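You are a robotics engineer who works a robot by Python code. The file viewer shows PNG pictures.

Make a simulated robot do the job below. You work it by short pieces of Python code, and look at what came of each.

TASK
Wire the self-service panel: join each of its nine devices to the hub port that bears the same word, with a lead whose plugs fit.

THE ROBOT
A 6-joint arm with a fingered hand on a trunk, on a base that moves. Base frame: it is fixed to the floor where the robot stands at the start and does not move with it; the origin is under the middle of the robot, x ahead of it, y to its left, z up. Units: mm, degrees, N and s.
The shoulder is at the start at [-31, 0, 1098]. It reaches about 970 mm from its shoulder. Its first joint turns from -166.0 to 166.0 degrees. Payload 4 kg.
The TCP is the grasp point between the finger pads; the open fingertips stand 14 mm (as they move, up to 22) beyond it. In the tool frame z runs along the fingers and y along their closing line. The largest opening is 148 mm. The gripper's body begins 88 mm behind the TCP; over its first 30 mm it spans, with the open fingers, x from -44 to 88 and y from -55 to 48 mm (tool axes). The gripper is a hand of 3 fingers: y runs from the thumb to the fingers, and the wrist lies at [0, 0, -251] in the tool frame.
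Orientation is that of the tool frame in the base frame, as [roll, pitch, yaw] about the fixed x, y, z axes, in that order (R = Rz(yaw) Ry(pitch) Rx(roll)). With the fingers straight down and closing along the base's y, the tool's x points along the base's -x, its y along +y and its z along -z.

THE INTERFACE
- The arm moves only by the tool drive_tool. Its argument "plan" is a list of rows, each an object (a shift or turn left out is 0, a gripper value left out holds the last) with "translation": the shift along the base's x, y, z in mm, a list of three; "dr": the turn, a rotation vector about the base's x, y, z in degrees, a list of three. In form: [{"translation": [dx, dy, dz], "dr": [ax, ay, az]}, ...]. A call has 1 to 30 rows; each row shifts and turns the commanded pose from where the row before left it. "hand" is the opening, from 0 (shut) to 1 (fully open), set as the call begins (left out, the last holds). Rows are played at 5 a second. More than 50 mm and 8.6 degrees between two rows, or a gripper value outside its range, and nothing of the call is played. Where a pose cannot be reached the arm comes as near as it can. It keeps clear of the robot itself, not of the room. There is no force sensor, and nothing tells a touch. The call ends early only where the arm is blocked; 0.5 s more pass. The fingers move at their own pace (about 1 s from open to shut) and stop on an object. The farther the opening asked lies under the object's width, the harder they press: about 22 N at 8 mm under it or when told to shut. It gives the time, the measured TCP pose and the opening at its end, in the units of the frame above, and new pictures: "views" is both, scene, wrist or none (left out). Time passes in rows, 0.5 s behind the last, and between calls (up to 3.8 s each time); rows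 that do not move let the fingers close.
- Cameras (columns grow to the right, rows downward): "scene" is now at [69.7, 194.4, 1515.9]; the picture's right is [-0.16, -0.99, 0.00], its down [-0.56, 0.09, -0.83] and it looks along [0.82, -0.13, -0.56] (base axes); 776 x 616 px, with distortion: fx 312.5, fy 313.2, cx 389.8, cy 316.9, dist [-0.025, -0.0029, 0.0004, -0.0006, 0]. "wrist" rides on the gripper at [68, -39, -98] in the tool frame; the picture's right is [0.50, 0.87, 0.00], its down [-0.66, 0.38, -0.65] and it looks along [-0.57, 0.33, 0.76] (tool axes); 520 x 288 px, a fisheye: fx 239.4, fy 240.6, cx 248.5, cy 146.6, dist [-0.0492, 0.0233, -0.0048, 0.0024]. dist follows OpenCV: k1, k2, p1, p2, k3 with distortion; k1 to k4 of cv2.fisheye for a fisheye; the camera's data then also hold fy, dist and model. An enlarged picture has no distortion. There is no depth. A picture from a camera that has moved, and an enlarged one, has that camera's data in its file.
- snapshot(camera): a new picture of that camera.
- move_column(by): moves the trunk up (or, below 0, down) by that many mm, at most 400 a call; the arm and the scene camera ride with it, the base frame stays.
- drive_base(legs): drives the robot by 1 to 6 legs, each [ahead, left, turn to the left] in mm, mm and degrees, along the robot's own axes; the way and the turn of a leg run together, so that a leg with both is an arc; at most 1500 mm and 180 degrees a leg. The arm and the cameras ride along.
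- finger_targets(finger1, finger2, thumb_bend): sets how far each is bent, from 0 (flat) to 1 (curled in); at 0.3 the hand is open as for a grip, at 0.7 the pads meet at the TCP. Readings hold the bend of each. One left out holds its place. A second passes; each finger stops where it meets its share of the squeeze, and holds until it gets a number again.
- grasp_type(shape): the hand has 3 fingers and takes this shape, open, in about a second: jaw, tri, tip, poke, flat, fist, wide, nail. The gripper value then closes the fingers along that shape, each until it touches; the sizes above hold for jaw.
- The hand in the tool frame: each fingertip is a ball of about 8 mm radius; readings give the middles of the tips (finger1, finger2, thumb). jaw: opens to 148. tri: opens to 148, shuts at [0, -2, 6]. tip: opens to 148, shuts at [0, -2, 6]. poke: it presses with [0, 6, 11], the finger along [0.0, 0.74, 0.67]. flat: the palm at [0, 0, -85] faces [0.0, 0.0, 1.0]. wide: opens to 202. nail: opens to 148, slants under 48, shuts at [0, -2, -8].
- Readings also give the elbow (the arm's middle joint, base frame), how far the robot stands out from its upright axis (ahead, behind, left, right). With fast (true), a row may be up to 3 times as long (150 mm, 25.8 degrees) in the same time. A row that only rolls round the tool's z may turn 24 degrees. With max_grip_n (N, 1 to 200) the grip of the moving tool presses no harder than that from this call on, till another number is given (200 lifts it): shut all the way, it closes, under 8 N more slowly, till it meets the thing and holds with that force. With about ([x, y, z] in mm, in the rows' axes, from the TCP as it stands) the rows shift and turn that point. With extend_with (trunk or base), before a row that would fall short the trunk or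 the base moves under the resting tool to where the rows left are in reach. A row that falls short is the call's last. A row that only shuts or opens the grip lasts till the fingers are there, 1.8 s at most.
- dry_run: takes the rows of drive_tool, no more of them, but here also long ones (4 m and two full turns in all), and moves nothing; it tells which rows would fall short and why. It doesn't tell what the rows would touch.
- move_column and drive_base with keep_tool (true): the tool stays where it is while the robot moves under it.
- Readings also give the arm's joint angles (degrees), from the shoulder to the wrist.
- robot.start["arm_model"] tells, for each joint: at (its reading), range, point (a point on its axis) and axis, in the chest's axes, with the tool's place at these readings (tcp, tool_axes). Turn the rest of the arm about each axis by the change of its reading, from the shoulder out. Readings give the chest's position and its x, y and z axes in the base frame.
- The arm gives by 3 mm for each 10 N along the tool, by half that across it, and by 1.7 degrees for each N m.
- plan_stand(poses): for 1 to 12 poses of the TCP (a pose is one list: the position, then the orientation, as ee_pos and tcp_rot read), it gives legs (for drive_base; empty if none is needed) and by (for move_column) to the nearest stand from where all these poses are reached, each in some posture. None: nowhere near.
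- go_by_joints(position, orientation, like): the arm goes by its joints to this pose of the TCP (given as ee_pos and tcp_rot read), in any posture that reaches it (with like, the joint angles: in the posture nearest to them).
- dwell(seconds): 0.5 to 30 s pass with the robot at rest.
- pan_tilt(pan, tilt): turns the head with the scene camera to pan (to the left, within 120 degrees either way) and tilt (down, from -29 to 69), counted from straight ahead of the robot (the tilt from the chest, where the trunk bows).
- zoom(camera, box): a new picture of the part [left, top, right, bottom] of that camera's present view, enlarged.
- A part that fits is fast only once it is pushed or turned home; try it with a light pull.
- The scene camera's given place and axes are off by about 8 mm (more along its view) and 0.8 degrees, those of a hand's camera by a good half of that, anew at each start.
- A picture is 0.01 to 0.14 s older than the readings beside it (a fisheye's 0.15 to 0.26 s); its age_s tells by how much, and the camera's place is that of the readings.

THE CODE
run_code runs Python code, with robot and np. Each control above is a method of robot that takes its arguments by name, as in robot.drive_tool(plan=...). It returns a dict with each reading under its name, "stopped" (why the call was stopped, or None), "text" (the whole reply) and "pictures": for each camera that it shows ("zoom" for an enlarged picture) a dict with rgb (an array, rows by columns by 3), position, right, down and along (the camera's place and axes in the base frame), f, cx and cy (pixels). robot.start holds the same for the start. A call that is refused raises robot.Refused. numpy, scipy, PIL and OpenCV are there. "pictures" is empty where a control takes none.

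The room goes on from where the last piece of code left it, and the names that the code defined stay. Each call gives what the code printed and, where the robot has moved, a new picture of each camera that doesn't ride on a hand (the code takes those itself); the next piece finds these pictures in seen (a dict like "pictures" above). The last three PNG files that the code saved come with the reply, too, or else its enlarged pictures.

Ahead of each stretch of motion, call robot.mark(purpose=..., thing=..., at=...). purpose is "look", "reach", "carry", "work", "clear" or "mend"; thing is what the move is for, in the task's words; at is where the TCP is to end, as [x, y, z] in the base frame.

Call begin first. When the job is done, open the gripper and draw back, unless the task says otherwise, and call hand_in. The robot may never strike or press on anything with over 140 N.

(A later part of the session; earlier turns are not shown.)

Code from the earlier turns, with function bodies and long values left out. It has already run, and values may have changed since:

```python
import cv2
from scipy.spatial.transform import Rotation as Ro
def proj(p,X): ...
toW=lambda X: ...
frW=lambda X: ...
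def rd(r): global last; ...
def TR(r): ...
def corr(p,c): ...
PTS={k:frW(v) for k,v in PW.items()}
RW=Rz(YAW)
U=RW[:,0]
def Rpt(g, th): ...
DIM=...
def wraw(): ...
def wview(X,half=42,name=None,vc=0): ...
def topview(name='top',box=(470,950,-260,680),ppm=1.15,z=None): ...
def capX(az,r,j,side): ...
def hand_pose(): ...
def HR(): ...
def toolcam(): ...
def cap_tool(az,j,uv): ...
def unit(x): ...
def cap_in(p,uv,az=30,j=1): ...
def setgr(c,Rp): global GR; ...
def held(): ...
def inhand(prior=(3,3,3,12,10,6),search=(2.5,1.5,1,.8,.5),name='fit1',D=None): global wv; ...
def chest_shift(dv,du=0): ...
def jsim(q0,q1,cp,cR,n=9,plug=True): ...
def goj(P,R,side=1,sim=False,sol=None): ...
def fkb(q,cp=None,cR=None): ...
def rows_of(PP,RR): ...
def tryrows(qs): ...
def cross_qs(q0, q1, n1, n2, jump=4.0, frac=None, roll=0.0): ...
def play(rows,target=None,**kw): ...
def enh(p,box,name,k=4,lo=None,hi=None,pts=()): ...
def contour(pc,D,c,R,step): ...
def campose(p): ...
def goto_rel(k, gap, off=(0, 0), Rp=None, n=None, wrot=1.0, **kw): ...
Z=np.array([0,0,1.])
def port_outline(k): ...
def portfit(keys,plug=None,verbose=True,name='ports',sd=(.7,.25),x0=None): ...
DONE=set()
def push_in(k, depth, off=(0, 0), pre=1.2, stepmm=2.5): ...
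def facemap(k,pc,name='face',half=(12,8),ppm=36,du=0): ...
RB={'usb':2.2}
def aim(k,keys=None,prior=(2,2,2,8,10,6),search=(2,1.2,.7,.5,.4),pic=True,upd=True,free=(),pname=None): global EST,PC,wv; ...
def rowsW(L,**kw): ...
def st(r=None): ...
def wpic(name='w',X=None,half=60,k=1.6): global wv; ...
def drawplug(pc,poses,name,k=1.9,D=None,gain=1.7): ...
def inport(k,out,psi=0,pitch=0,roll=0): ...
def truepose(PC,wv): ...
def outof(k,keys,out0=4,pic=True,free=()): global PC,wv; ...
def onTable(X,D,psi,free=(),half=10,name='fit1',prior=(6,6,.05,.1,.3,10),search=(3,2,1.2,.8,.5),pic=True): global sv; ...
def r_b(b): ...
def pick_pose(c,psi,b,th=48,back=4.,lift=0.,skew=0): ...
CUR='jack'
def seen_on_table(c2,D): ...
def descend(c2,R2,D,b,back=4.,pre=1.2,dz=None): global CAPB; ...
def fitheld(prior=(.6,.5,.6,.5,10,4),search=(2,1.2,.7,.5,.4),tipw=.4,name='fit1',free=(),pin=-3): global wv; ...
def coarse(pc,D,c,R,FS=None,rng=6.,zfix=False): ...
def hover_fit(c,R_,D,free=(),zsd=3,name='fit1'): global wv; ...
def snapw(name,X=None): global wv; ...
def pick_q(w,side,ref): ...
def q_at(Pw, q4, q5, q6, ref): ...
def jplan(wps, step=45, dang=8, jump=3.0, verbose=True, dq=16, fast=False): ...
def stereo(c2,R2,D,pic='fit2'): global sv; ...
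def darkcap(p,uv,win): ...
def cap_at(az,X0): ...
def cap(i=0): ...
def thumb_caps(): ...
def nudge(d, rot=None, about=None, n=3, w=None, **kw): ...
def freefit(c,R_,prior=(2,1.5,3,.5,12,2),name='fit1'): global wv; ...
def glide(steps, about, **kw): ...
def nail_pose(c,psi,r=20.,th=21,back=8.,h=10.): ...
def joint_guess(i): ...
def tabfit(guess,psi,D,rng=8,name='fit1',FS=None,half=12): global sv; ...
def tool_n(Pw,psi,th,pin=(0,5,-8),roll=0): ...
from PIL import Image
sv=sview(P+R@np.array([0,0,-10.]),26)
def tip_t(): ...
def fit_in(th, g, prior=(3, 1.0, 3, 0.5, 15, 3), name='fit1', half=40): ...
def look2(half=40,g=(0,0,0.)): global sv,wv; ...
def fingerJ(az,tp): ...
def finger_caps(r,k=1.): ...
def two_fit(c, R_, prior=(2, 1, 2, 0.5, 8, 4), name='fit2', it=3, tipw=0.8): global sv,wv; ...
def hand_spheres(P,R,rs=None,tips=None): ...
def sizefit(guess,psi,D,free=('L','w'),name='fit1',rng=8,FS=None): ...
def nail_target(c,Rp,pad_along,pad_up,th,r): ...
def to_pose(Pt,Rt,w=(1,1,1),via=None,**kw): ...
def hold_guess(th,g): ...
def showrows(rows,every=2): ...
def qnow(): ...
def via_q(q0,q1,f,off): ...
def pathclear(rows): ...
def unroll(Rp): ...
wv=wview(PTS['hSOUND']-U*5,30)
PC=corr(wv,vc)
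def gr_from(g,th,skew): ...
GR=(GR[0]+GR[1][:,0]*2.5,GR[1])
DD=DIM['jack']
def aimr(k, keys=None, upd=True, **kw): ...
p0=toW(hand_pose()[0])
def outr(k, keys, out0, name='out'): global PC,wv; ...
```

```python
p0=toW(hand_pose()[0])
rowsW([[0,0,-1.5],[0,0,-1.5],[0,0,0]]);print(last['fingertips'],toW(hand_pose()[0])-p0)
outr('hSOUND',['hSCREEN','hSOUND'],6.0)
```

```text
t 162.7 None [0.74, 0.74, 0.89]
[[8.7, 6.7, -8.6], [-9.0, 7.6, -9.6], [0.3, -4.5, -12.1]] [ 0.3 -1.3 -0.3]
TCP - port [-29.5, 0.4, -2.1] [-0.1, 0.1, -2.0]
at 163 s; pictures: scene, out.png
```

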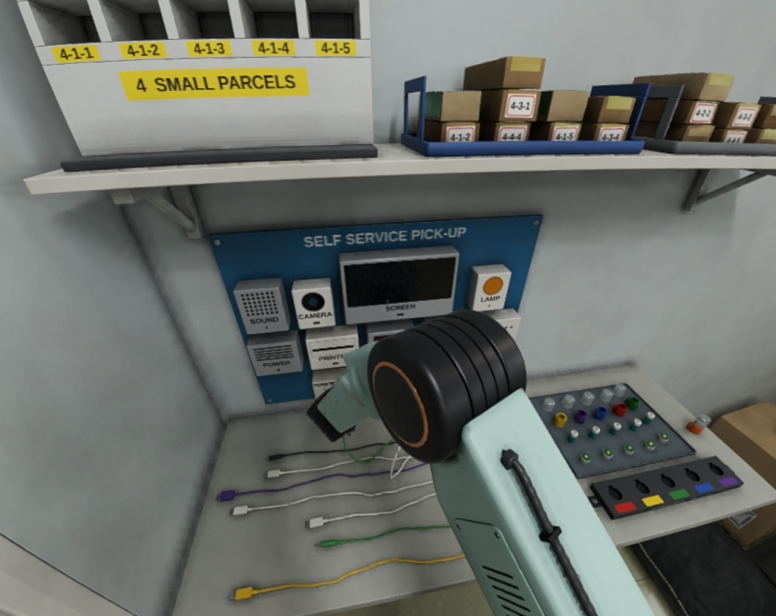

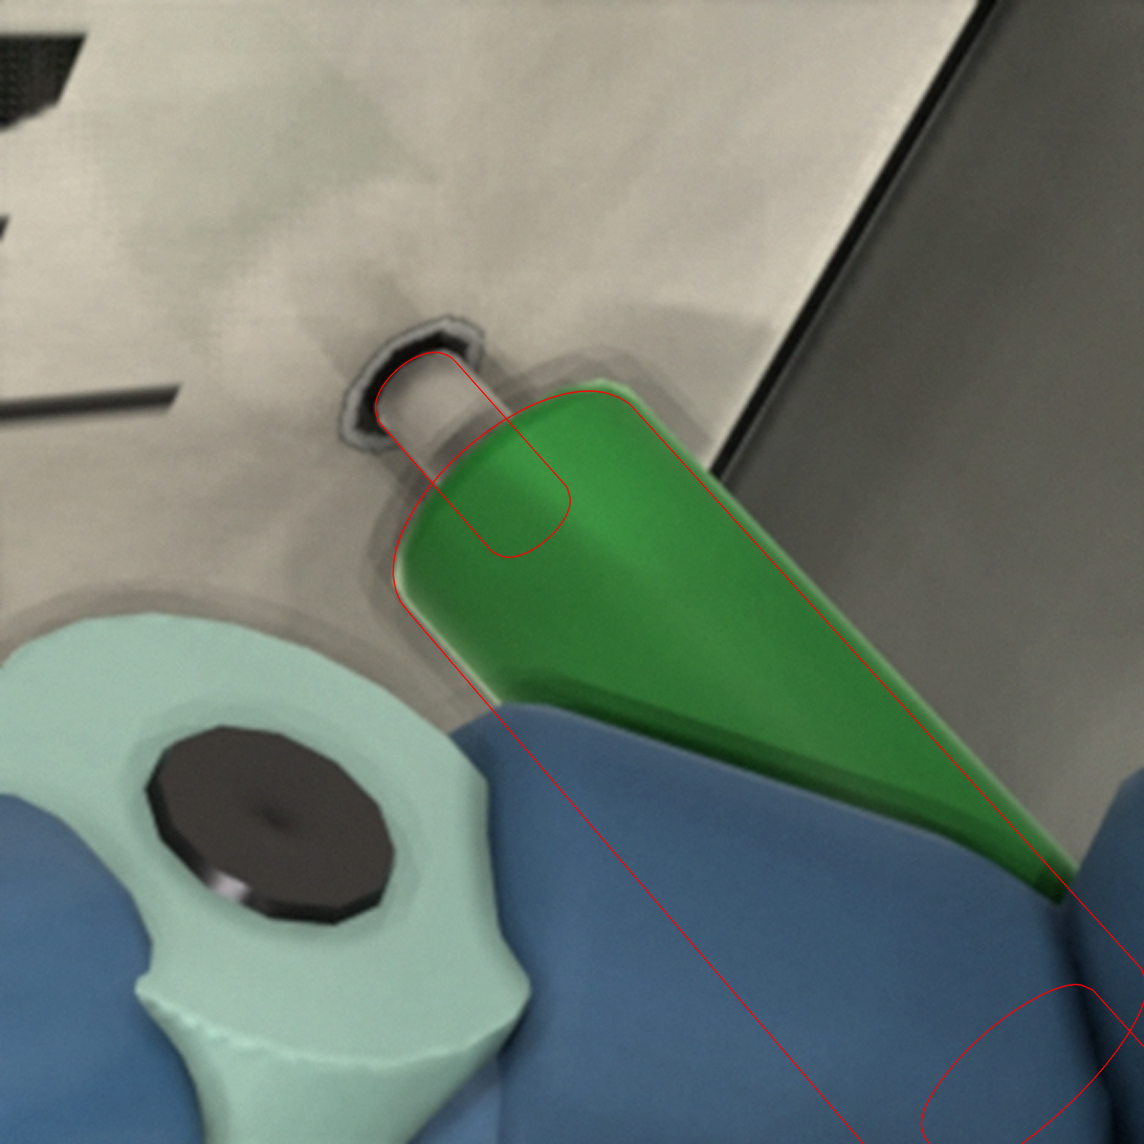

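```python
ab=GR[0]
glide([((0,2,0),(6,0,0),1),((0,0,2),(6,0,0),1),((0,-4,0),(-8,0,0),1),((0,0,-4),(-8,0,0),1),((0,2,0),(-4,0,0),1),((0,0,2),(8,0,0),1)],ab);print(last['fingertips'])
outr('hSOUND',['hSCREEN','hSOUND'],6.0)
```

```text
t 164.5 got [0.3, 0.4, -0.3] asked [0.0, 0.0, 0.0] None [0.74, 0.74, 0.89]
[[8.7, 6.7, -8.6], [-9.0, 6.0, -10.5], [0.0, -4.6, -13.1]]
TCP - port [-29.1, 0.1, -2.7] [-0.3, -0.1, -2.2]
at 164 s; pictures: scene, out.png
```

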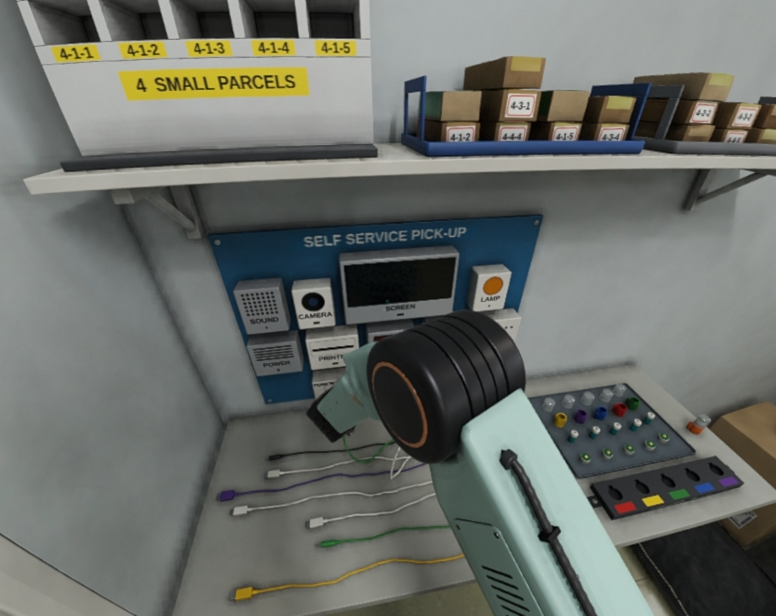

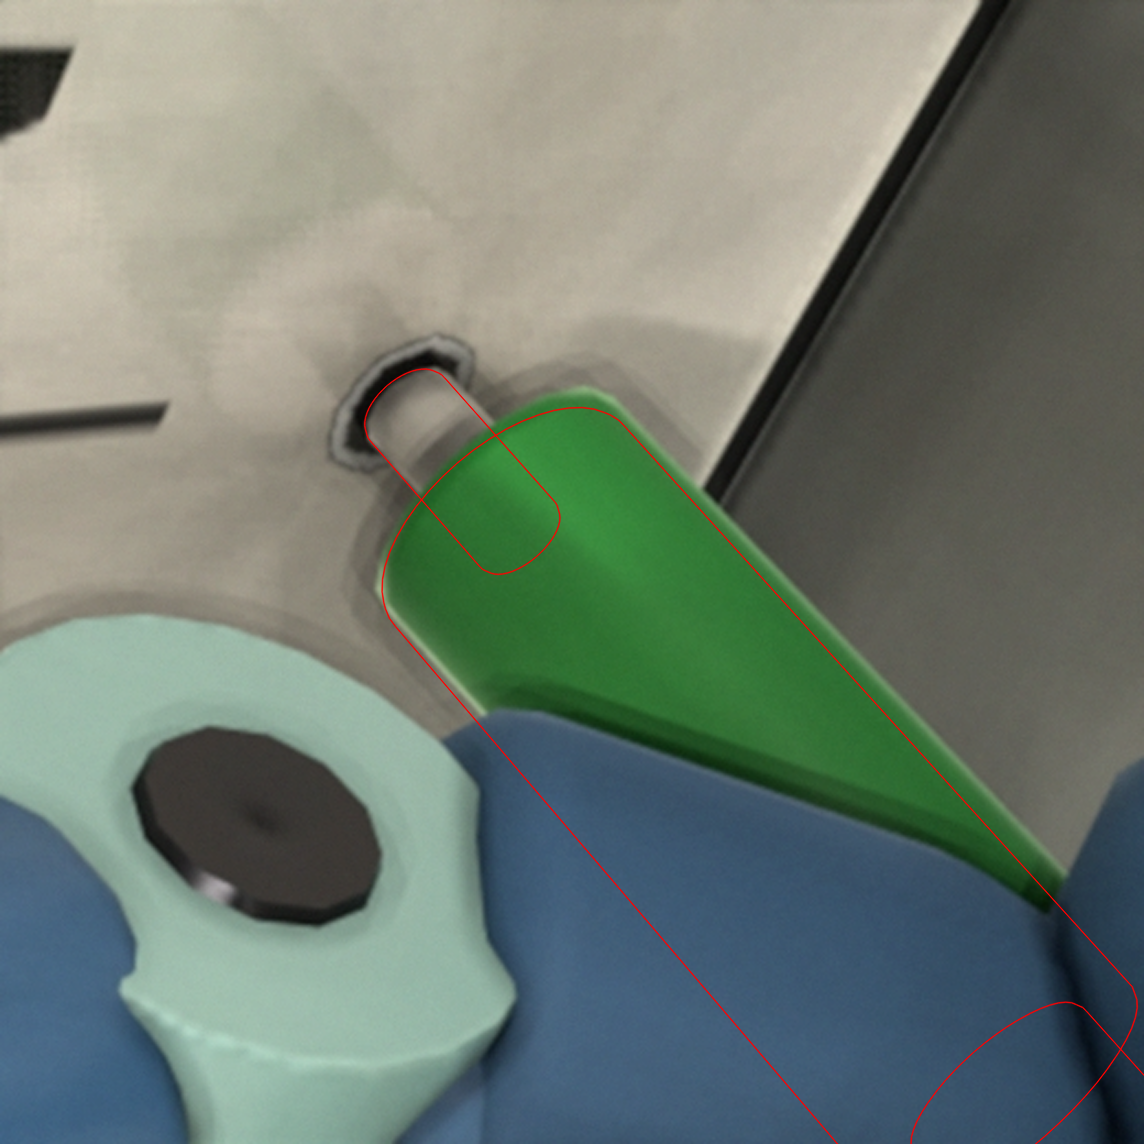

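```python
p0=toW(hand_pose()[0])
rowsW([[-5,0,1.7],[-5,0,1.7],[-4,0,1.3],[-3,0,1]]);print(last['fingertips'],toW(hand_pose()[0])-p0,toW(last['ee_pos']))
outr('hSOUND',['hSCREEN','hSOUND'],6.0)
```

```text
t 165.5 None [0.74, 0.74, 0.88]
[[8.3, 4.3, -7.9], [-8.8, 4.0, -8.3], [-0.1, -6.5, -10.8]] [-4.6 -0.5  1.8] [855.1 323.9 888. ]
TCP - port [-32.9, -0.4, -1.3] [-0.2, -0.3, -2.3]
at 166 s; pictures: scene, out.png
```

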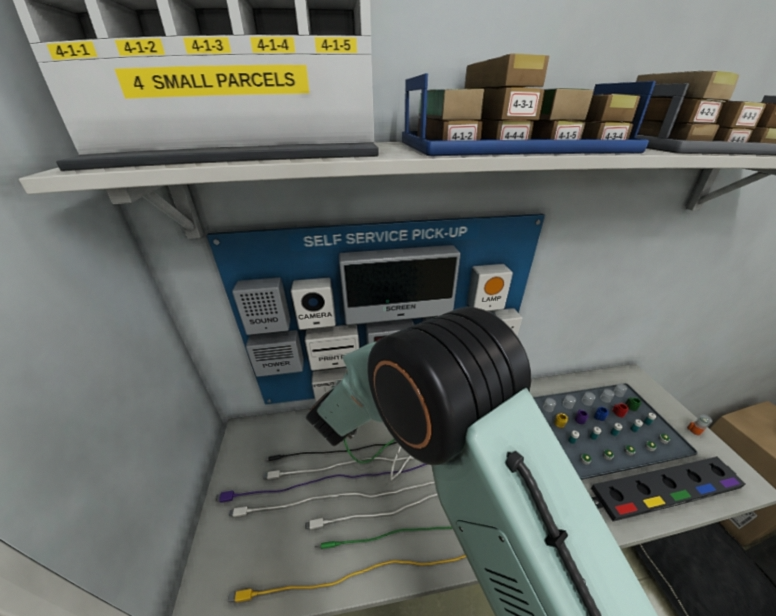

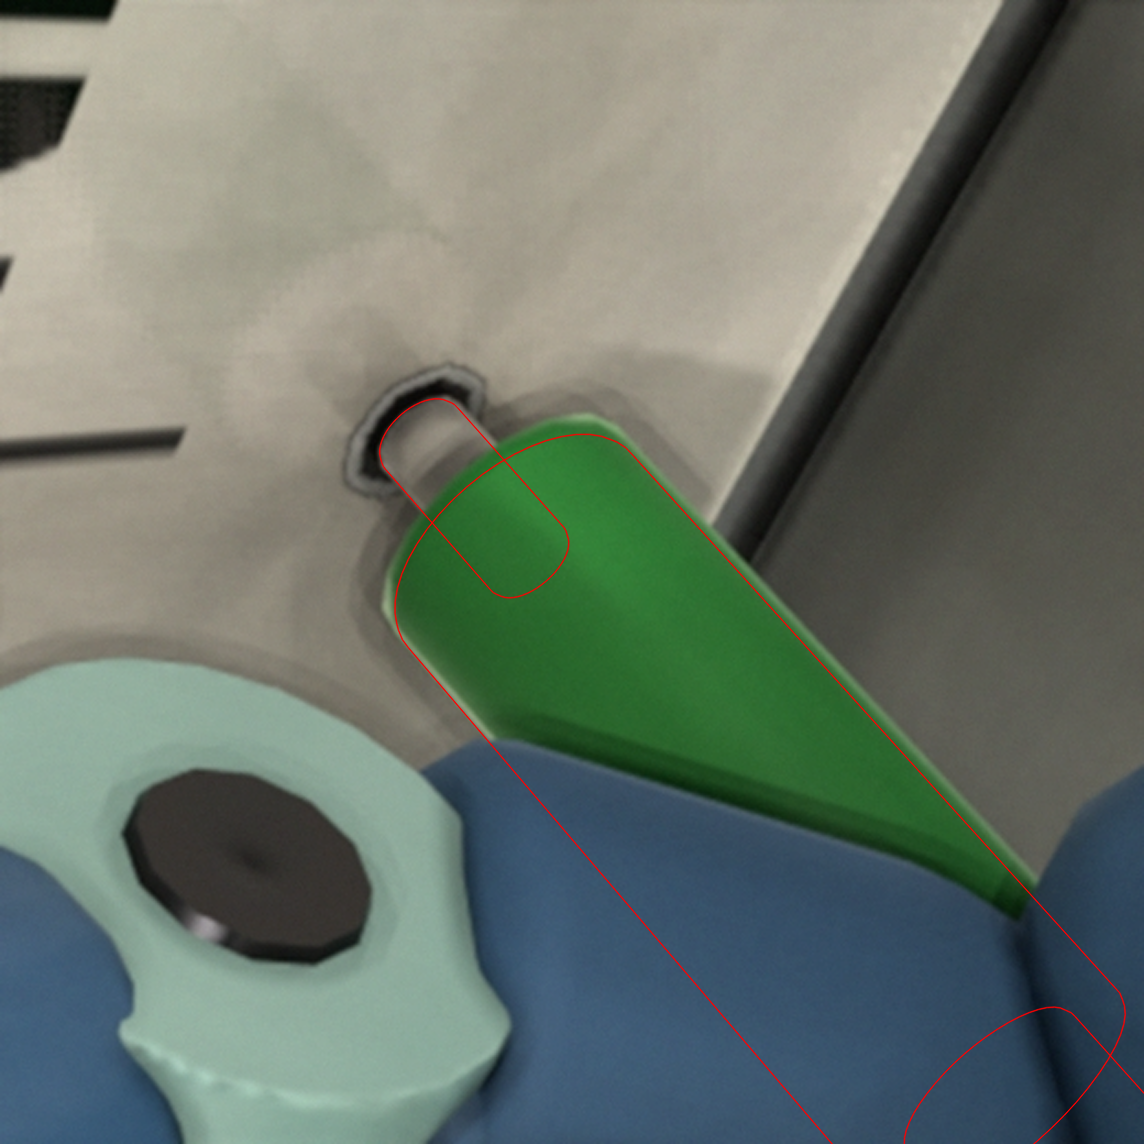

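```python
def outfit(k,keys,out0,name='out',free=('w',)):
    global wv,PC
    vc=portfit(keys,None,name=None,verbose=False);wv=wview(PTS[k]-U*10,34);PC=corr(wv,vc);FS=finger_caps(HR(),.95)
    c,R=inport(k,out0);D=dict(DD,Lt=max(out0,1.),cut=1.0,w=10.5,t=10.5) if CUR=='jack' else dict(DD,Lt=max(out0,1.),cut=1.)
    g=wv['rgb'].astype(float)
    # front edge along the axis: where the plug's colour ends
    s=np.arange(-4,16,.05);X=PTS[k][None]-np.outer(s,U);a=unit(np.cross(U,np.cross(PTS[k]-PC['position'],U)));X=X+a*D['w']/2*-1
    uv=proj(PC,X).astype(np.float32);pr=cv2.remap(wv['rgb'],uv[None,:,0],uv[None,:,1],cv2.INTER_LINEAR)[0].astype(float)
    gr=pr[:,1]/(pr[:,0]+pr[:,2]+5);i=np.argmax(gr>.5*(gr[-20:].mean()+.52));o=s[i]
    c,R=inport(k,o);drawplug(PC,[(c,R)],name,k=1.6,D=dict(D,Lt=max(o,.5)))
    P,R=truepose(PC,wv);print('out',round(o,2),'TCP - port',toW(P-PTS[k]).round(1).tolist(),np.degrees(toW(Ro.from_matrix(R@(RW@Rpt(-90,45)).T).as_rotvec())).round(1).tolist());return o
outfit('hSOUND',['hSCREEN','hSOUND'],5.2,name='out0')
p0=toW(hand_pose()[0])
rowsW([[2.5,.2,-.7],[2.5,.2,-.7],[2.5,0,-.6],[2.5,0,-.6]]);print(last['fingertips'],toW(hand_pose()[0])-p0,toW(last['ee_pos']))
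outfit('hSOUND',['hSCREEN','hSOUND'],5.)
```

```text
out 5.8 TCP - port [-32.9, -0.4, -1.3] [-0.2, -0.3, -2.3]
t 166.7 None [0.74, 0.74, 0.88]
[[9.4, 5.1, -8.5], [-9.3, 4.9, -7.6], [0.3, -4.9, -11.2]] [ 1.9  1.4 -1.2] [857.2 326.1 886.6]
out 5.8 TCP - port [-31.7, 0.2, -1.8] [-0.3, -0.2, -2.2]
at 167 s; pictures: scene, out0.png, out.png
```

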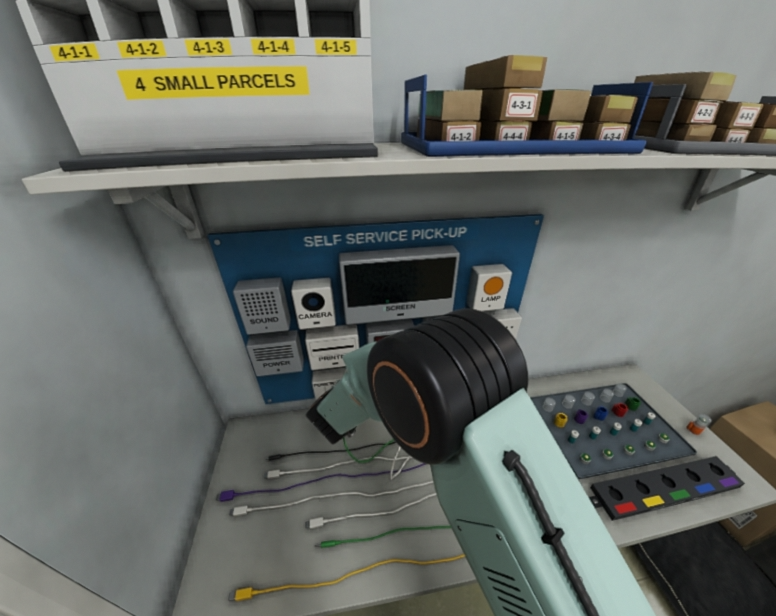

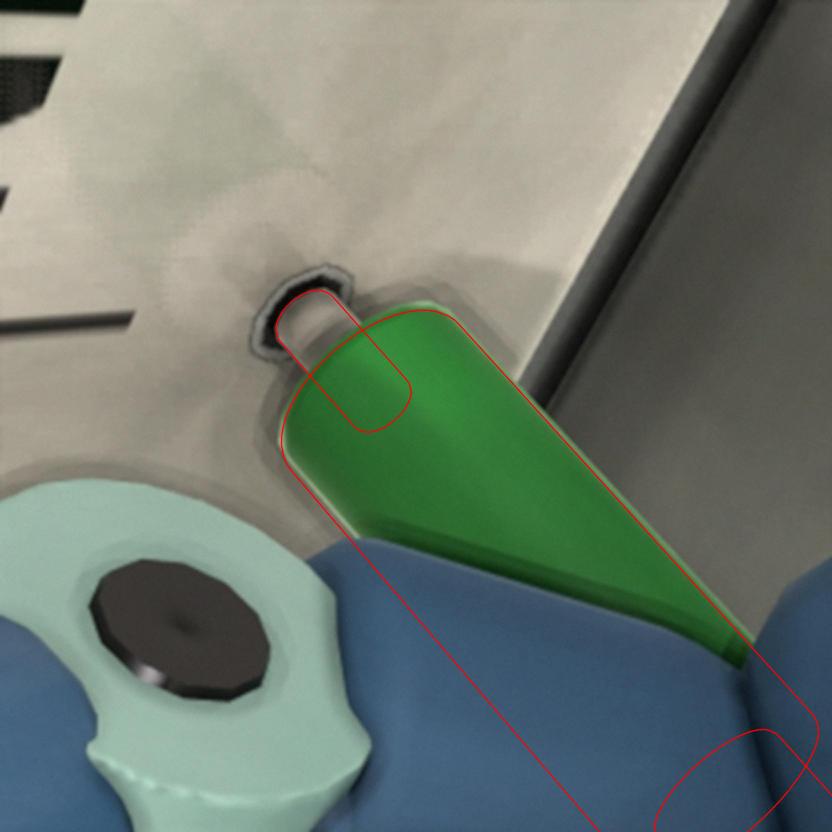

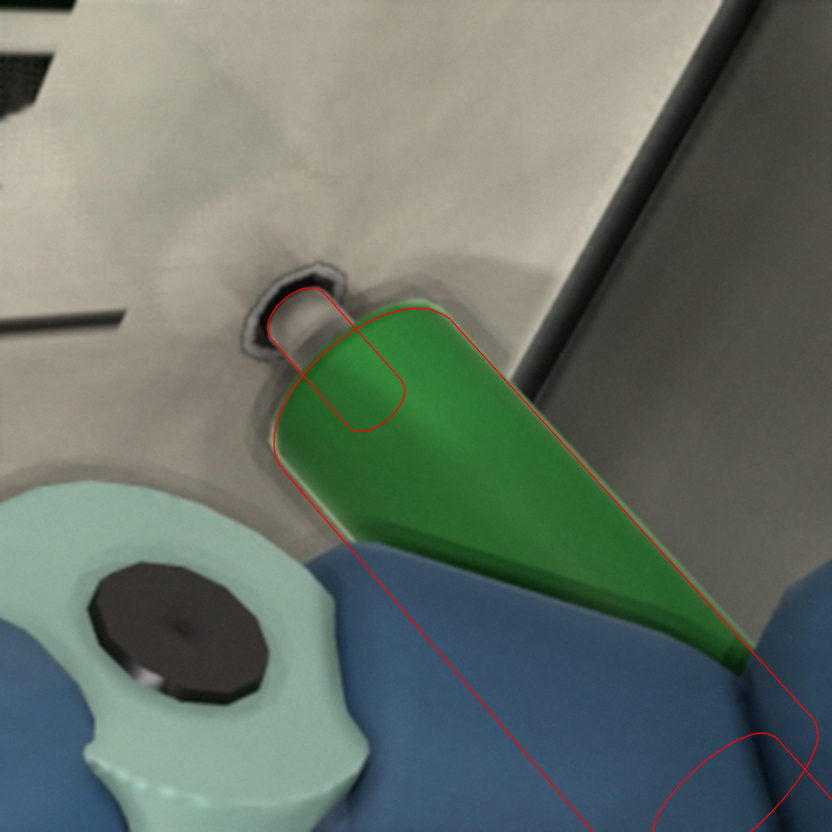

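```python
p0=toW(hand_pose()[0])
rowsW([[1.5,-.6,0],[1.5,-.6,.2],[1,-.6,.2],[0,-.4,.2],[0,0,0]],max_grip_n=24);print(last['fingertips'],toW(hand_pose()[0])-p0,toW(last['ee_pos']),last['tcp_rot'])
outfit('hSOUND',['hSCREEN','hSOUND'],5.)
```

```text
t 167.8 None [0.74, 0.74, 0.88]
[[8.9, 5.5, -8.4], [-8.3, 5.7, -8.7], [0.4, -4.7, -12.3]] [ 2.3 -1.8  2.3] [859.9 323.6 889.3] [-134.8, -0.2, -100.8]
out 4.85 TCP - port [-30.3, -0.4, -0.9] [-0.2, 0.2, -2.2]
at 168 s; pictures: scene, out.png
```

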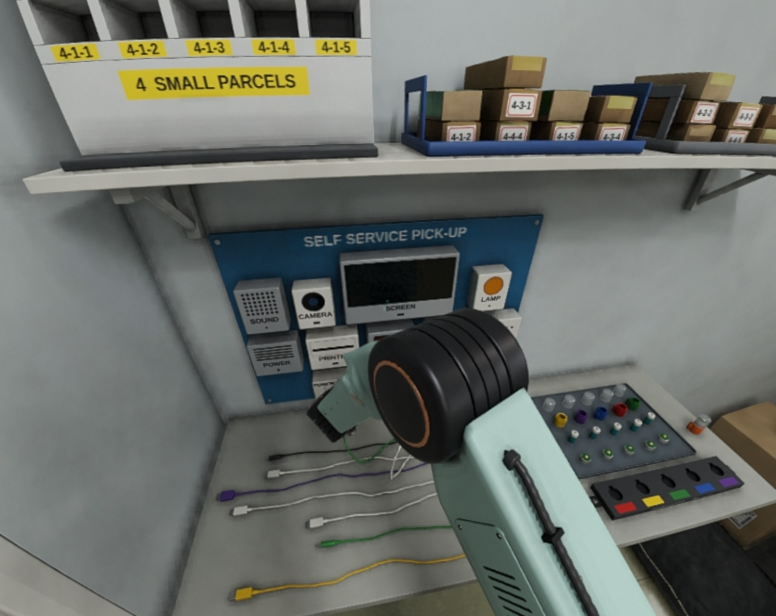

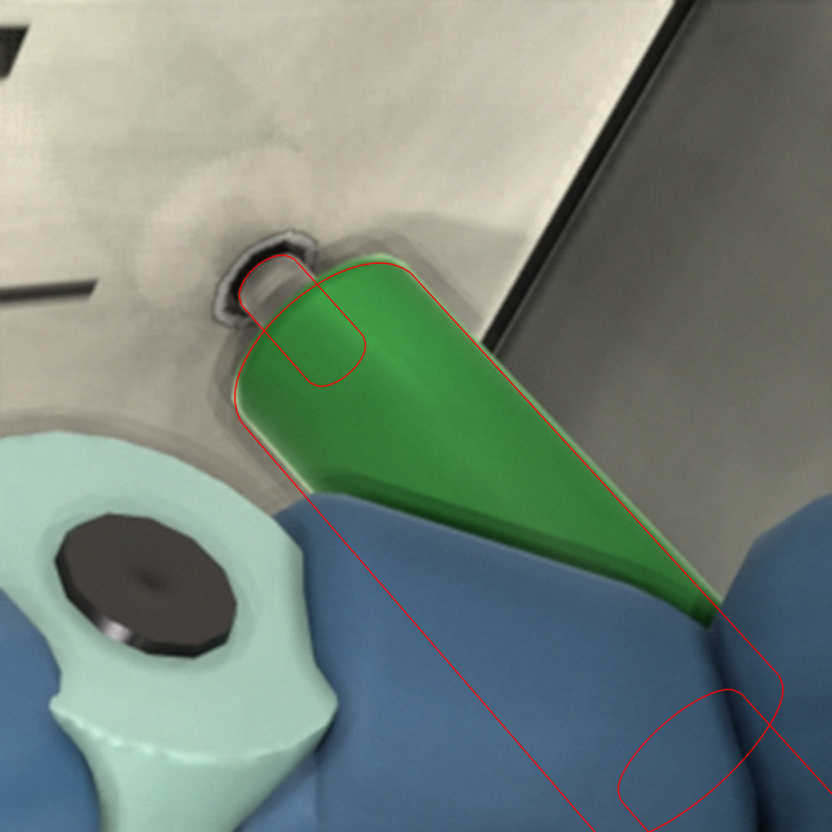

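```python
p0=toW(hand_pose()[0])
rowsW([[1.2,-.3,.2],[1.2,-.3,.2],[1.2,-.2,.2],[1.2,0,0],[0,0,0]]);print(last['fingertips'],toW(hand_pose()[0])-p0,toW(last['ee_pos']),last['tcp_rot'])
outfit('hSOUND',['hSCREEN','hSOUND'],3.)
```

```text
t 168.9 None [0.74, 0.74, 0.88]
[[8.9, 5.5, -8.4], [-8.3, 5.7, -8.7], [0.4, -4.7, -12.3]] [ 2.7 -1.  -0.6] [862.7 321.6 888.6] [-134.9, -0.2, -100.7]
out 0.3 TCP - port [-26.4, -1.5, -0.4] [-0.3, -0.1, -1.9]
at 169 s; pictures: scene, out.png
```

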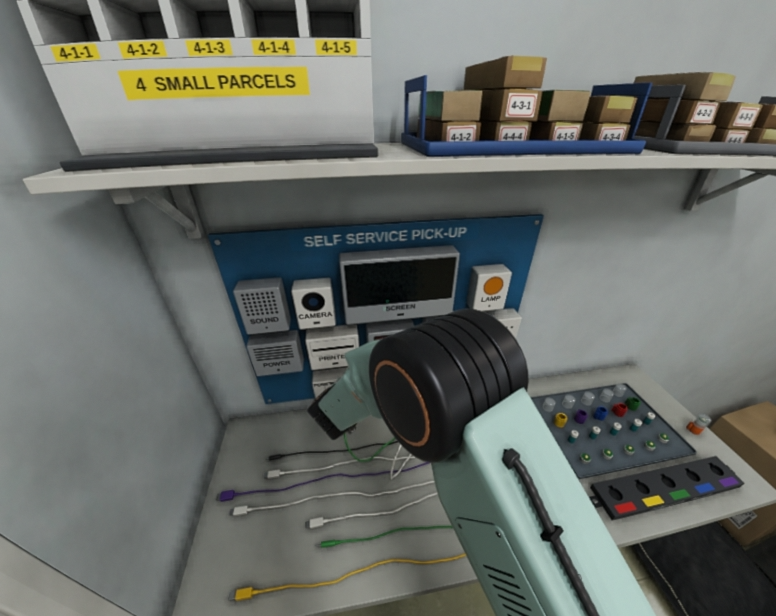

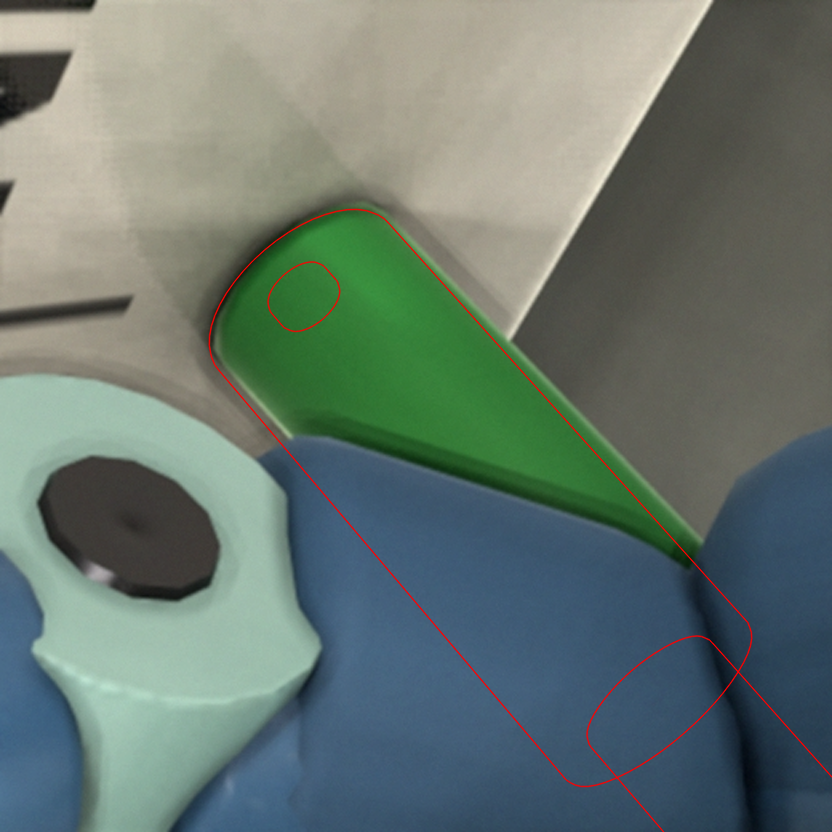

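```python
p0=toW(hand_pose()[0])
rowsW([[-5,.6,.6],[-5,.6,.6],[-4,.2,.5],[-2,0,.4]],max_grip_n=14);print(last['fingertips'],toW(hand_pose()[0])-p0,toW(last['ee_pos']),last['tcp_rot'])
outfit('hSOUND',['hSCREEN'],0.3)
topview()
```

```text
t 170.2 None [0.74, 0.74, 0.87]
[[8.6, 2.6, -6.6], [-8.4, 2.7, -8.2], [-0.3, -5.6, -10.5]] [-1.6  0.7  0.2] [860.5 323.4 888.4] [-134.6, -0.2, -101.0]
out 0.25 TCP - port [-28.5, -1.2, -0.7] [-0.3, -0.2, -2.2]
at 170 s; pictures: scene, out.png, top.png
```

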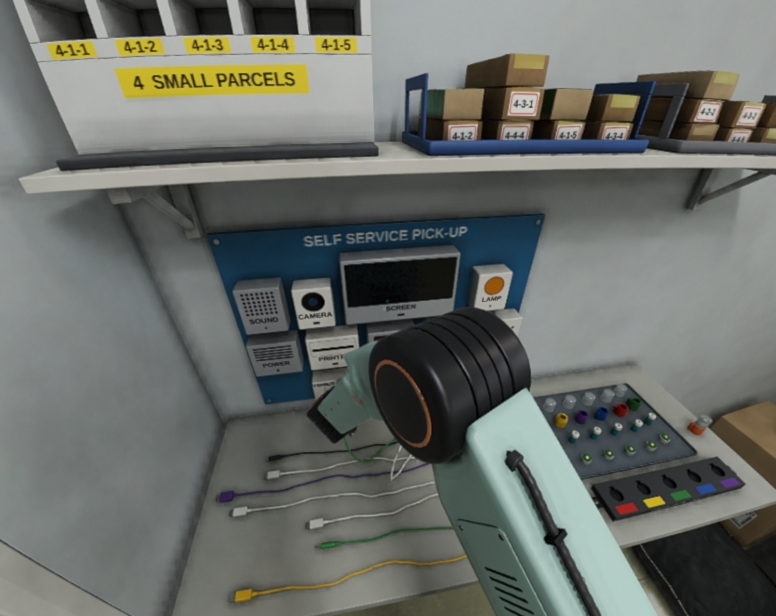

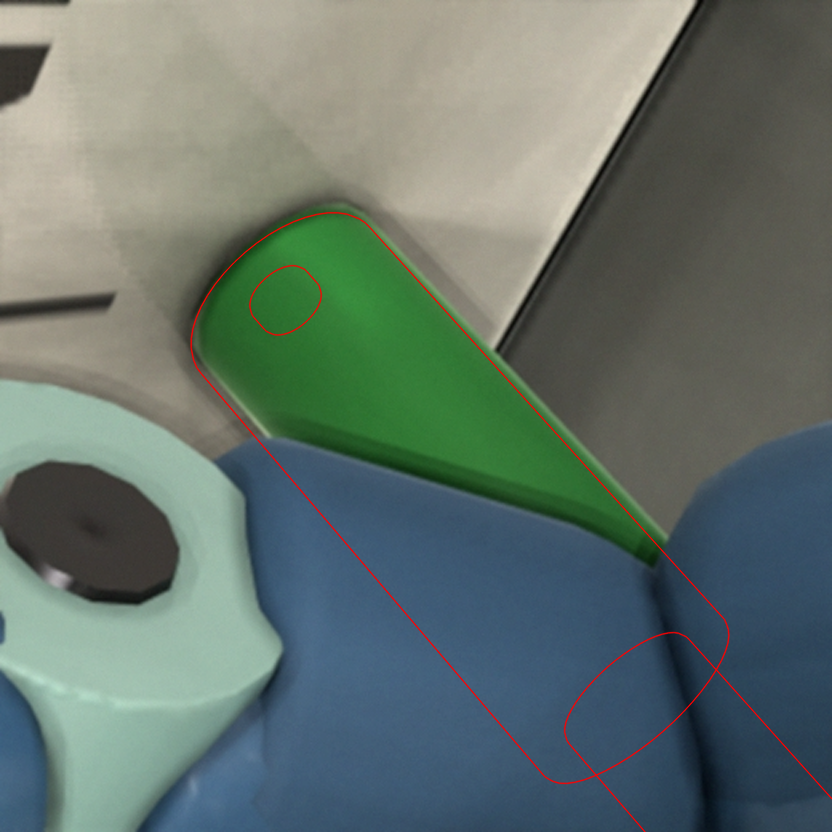

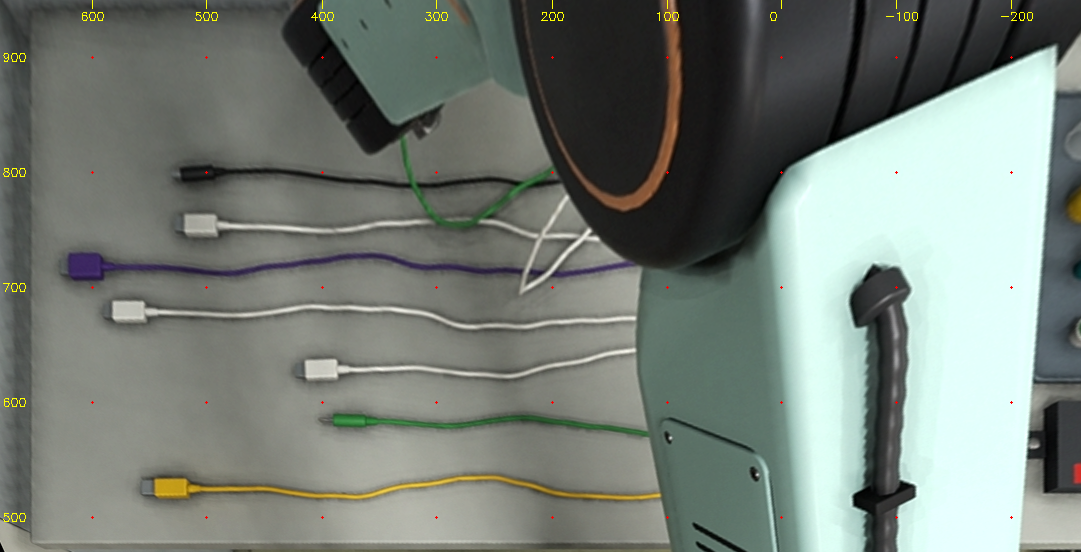

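```python
DONE.add('hSOUND')
CUR='dc';DD=DIM['dc']
cB,RB_,D4=sizefit((797,504),93,DD,free=('L','w'))
cB,RBk,psi=tabfit((797,504),93,dict(DD,L=27.7,w=11.6,t=11.6))
enh(sv,(0,0,sv['rgb'].shape[1],sv['rgb'].shape[0]),'a',2.5,5,140)
print(psi)
```

```text
fit c [796.67, 506.98, 784.72] rpy [-0.0, 0.0, 94.0] {'L': 27.75, 'w': 11.95} n [125] sd [0.07, 0.1, 0.05, 0.3, 0.1, 0.4]
fit c [796.86, 507.05, 784.72] rpy [-0.0, 0.0, 94.0] {} n [122] sd [0.06, 0.08, 0.05, 0.3, 0.1, 0.42]
94.00508135908173
at 170 s; pictures: fit1.png, a.png
```

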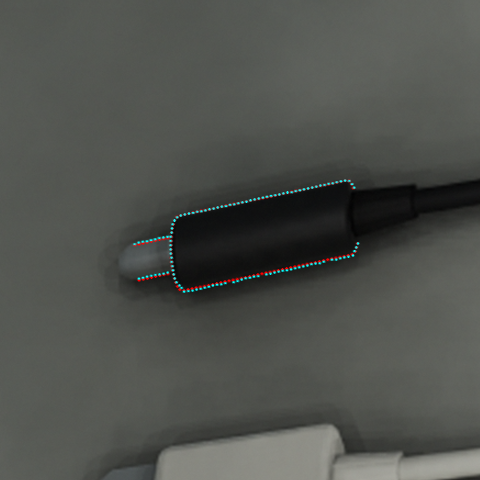

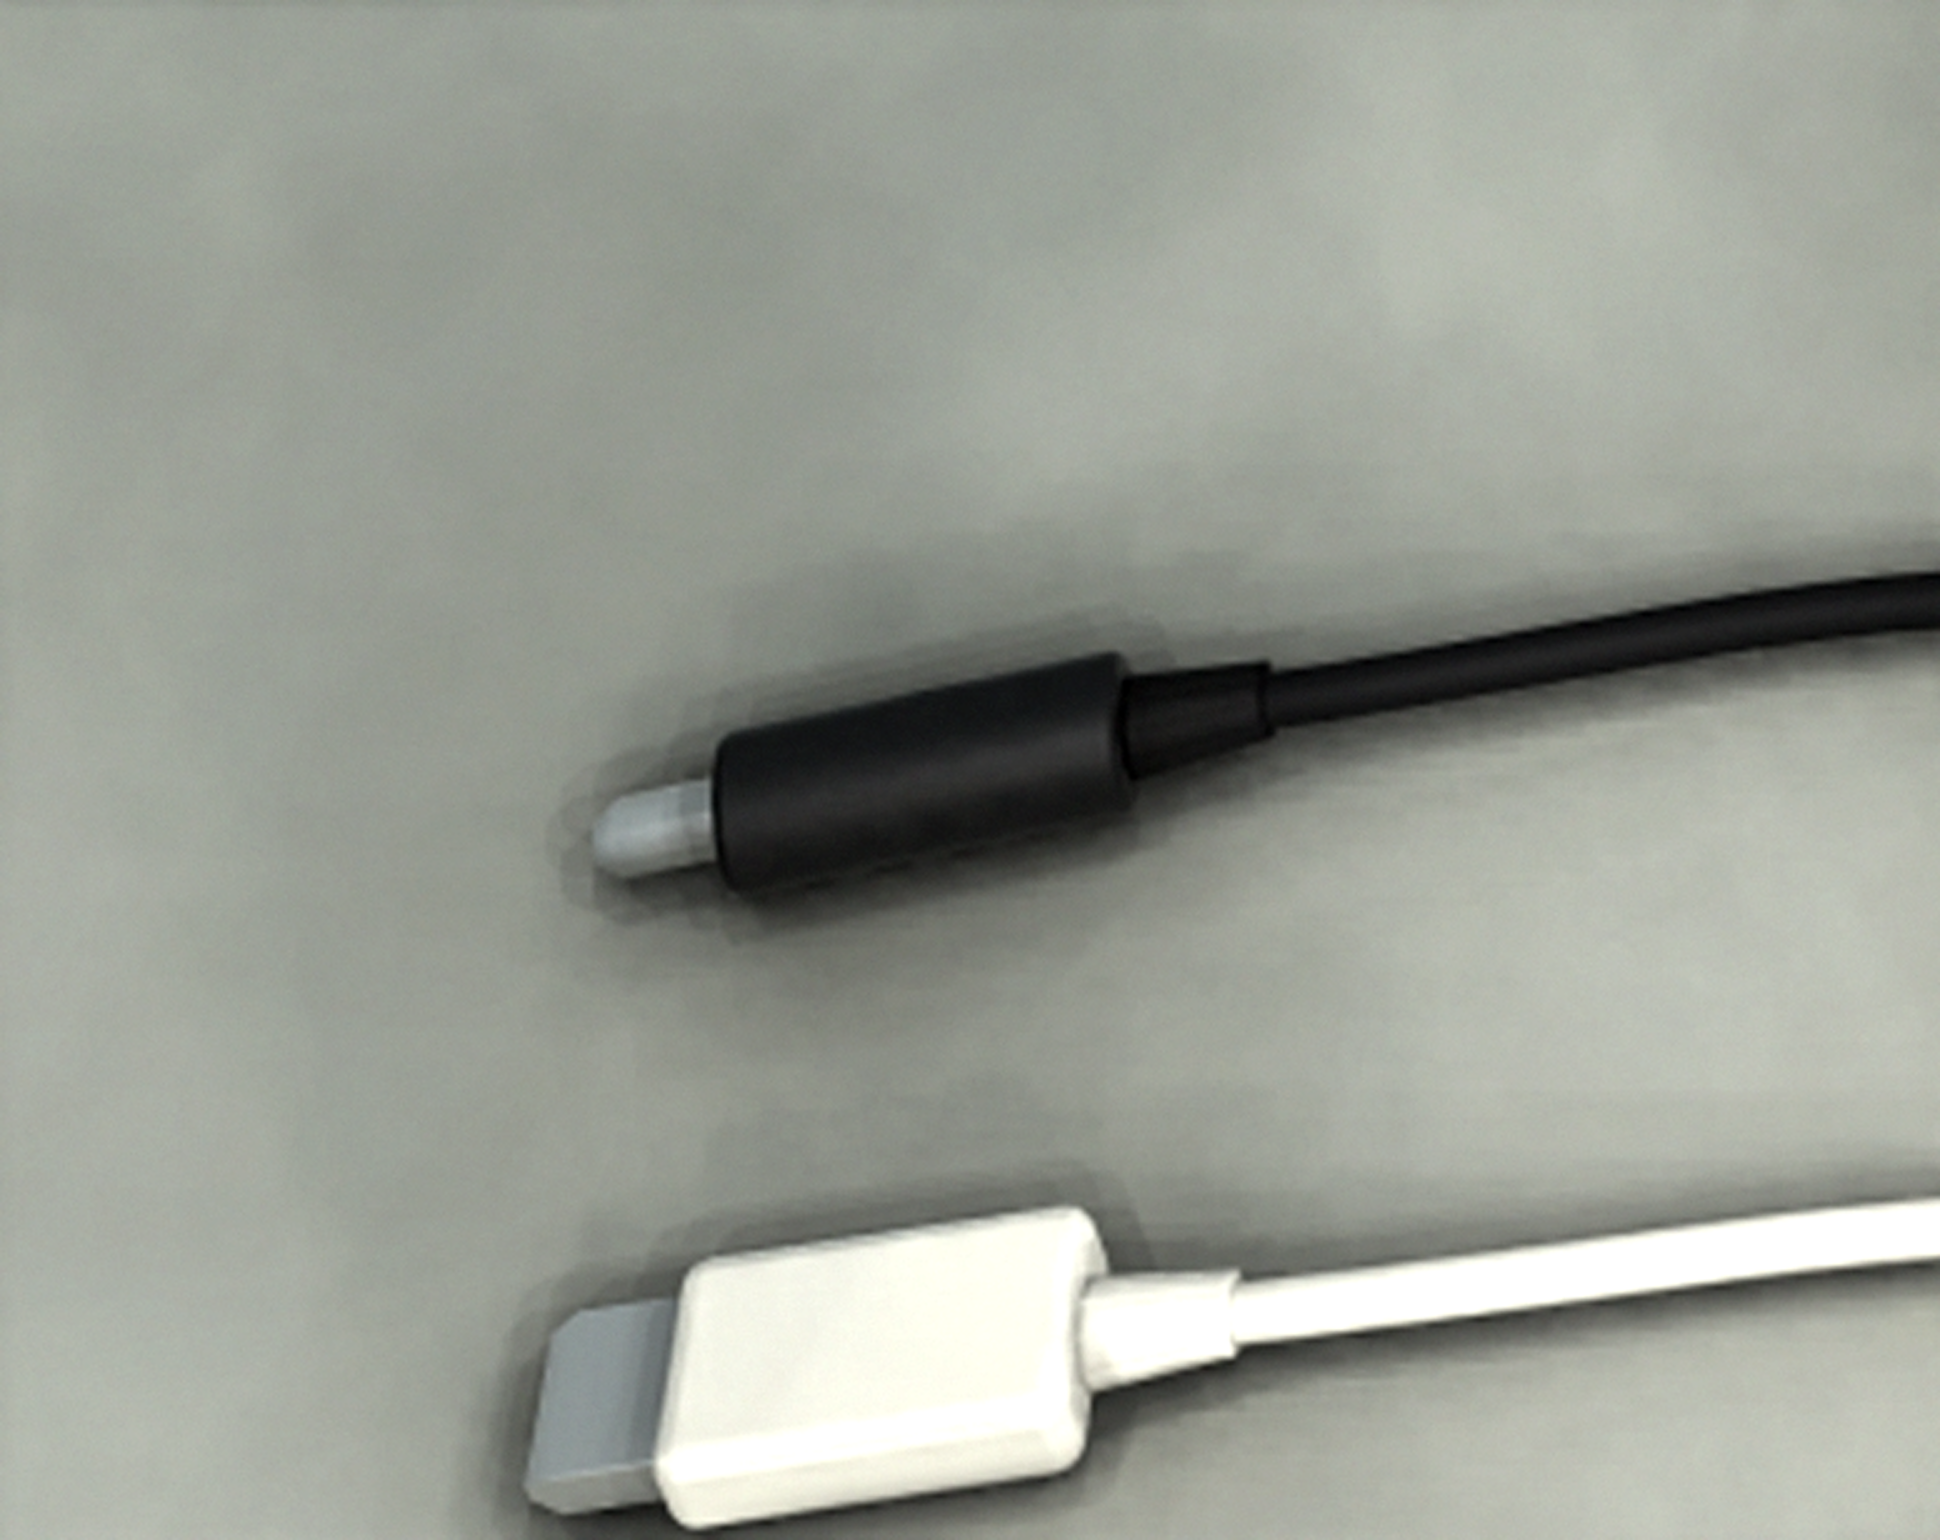

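```python
robot.mark(purpose='clear',thing='green lead in hub SOUND',at=(TR(last)[0]+frW([-26,0,14])).tolist())
rowsW([[-3,0,.5],[-9,0,4],[-14,0,10]],hand=0.09);print(last['fingertips'])
DIM['dc'].update(L=27.1,w=11.35,t=11.35);DD=DIM['dc'];RB['dc']=.7
cP=cB+Z*2.2;RP=RBk
hv=nail_target(cP,RP,-22.5,11,19.5,23);RS=(23,23,23)
q0=qnow();q1=pick_q(hv,1,q0)
rows=jplan([via_q(q0,q1,.5,(-45,0,15)),q1]);print(pathclear(rows))
```

```text
t 171.3 None [0.72, 0.71, 0.6]
[[13.8, 7.6, -8.0], [-13.1, 7.6, -8.5], [0.3, -14.3, -7.9]]
rows 15 max 30 7.8 clear {'hub': 24.2, 'low': 24.4, 'table': 10.0} q [[-27, 34, 105, 68, -26, 133], [-29, 42, 89, 43, 12, 117], [-27, 61, 56, 18, 49, 102]]
path [[832, 323, 902], [832, 368, 896], [827, 421, 889], [807, 459, 878], [797, 489, 869], [789, 508, 856], [784, 514, 836], [791, 505, 806]]
dry: every row is in reach
{'hub': 24.2, 'low': 24.2, 'up': 55.2, 'wall': 49.0, 'shelf': 311.1, 'table': 10.0, 'lwall': 109.2, 'tray': 481.1}
at 171 s; pictures: scene
```

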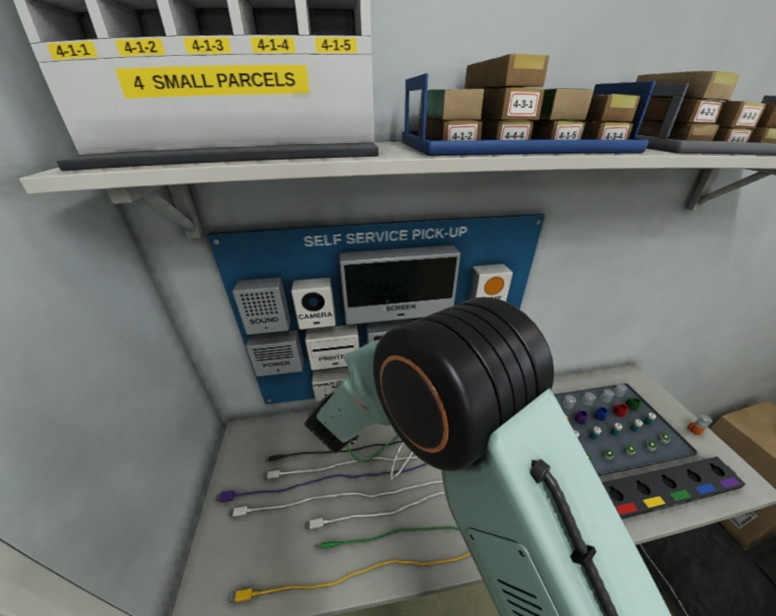

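```python
def wfull(name='w',k=2.6,g=130.):
    q=wraw();im=np.clip(255*(q['rgb']/g)**.8,0,255).astype(np.uint8);Image.fromarray(cv2.resize(im,None,fx=k,fy=k,interpolation=cv2.INTER_CUBIC)).save(name+'.png')
wfull()
```

```text
at 171 s; pictures: w.png
```

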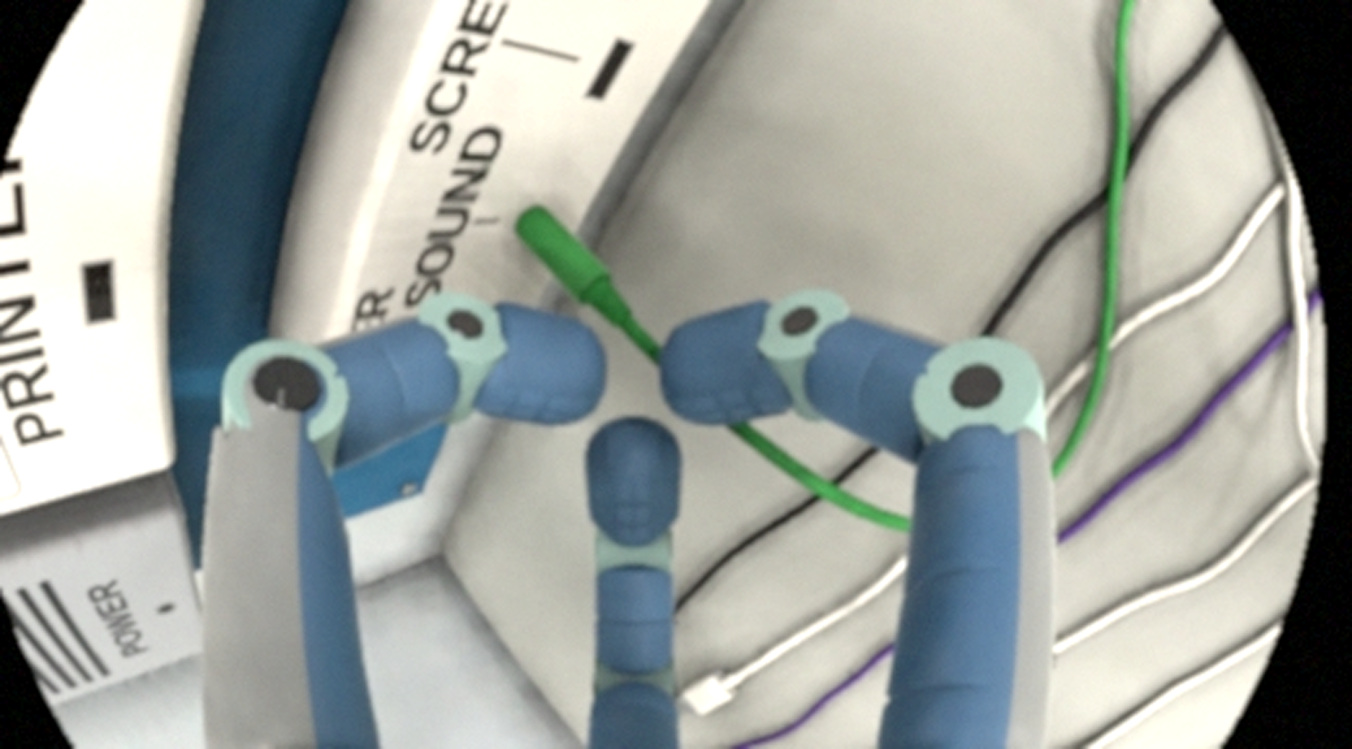

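```python
rows=jplan([via_q(q0,q1,.5,(-45,0,22)),q1],verbose=False);print(pathclear(rows))
robot.mark(purpose='reach',thing='black lead, plug for hub POWER',at=hv[0].tolist())
play(rows,hv,hand=0.2);print(last['fingertips'])
c2,R2=hover_fit(cP,RP,DD,name=None)
c3,R3,svc=two_fit(c2,R2,prior=(3,3,3,.5,1,4))
```

```text
{'hub': 24.2, 'low': 22.2, 'up': 55.2, 'wall': 49.0, 'shelf': 305.8, 'table': 10.0, 'lwall': 109.0, 'tray': 481.1}
t 174.9 at [798.2 499.3 794.7] err [0.7 1.2 0.5] [0.11, -0.09, -0.43] q [-27.  61.  56.  19.  48. 102.] bend [0.67, 0.67, 0.55]
[[20.0, 12.0, -8.0], [-19.9, 11.8, -8.3], [0.5, -23.1, -7.4]]
fit c [793.95, 508.62, 783.56] rpy [0.0, -0.0, 94.5] {} n [86] sd [0.33, 0.14, 0.53, 0.49, 0.5, 0.39]
tips in plug [[-23.9, -22.6, 14.5], [-23.2, 17.3, 14.8]] seen - expected [-2.9, 1.6, -3.4]
fit c [793.95, 508.67, 783.57] rpy [-0.0, -0.6, 94.0] {} n [88, 99] sd [0.03, 0.06, 0.05, 0.28, 0.5, 0.18]
in tool: centre [-2.94, -5.33, 13.54] th_eff 19.0 skew -0.4 scene slid [-2.6, 1.8, -1.5]
tips in plug [[-23.6, -22.7, 14.7], [-23.2, 17.2, 15.0], [9.9, -3.5, 25.6]]
at 175 s; pictures: scene, fit2.png
```

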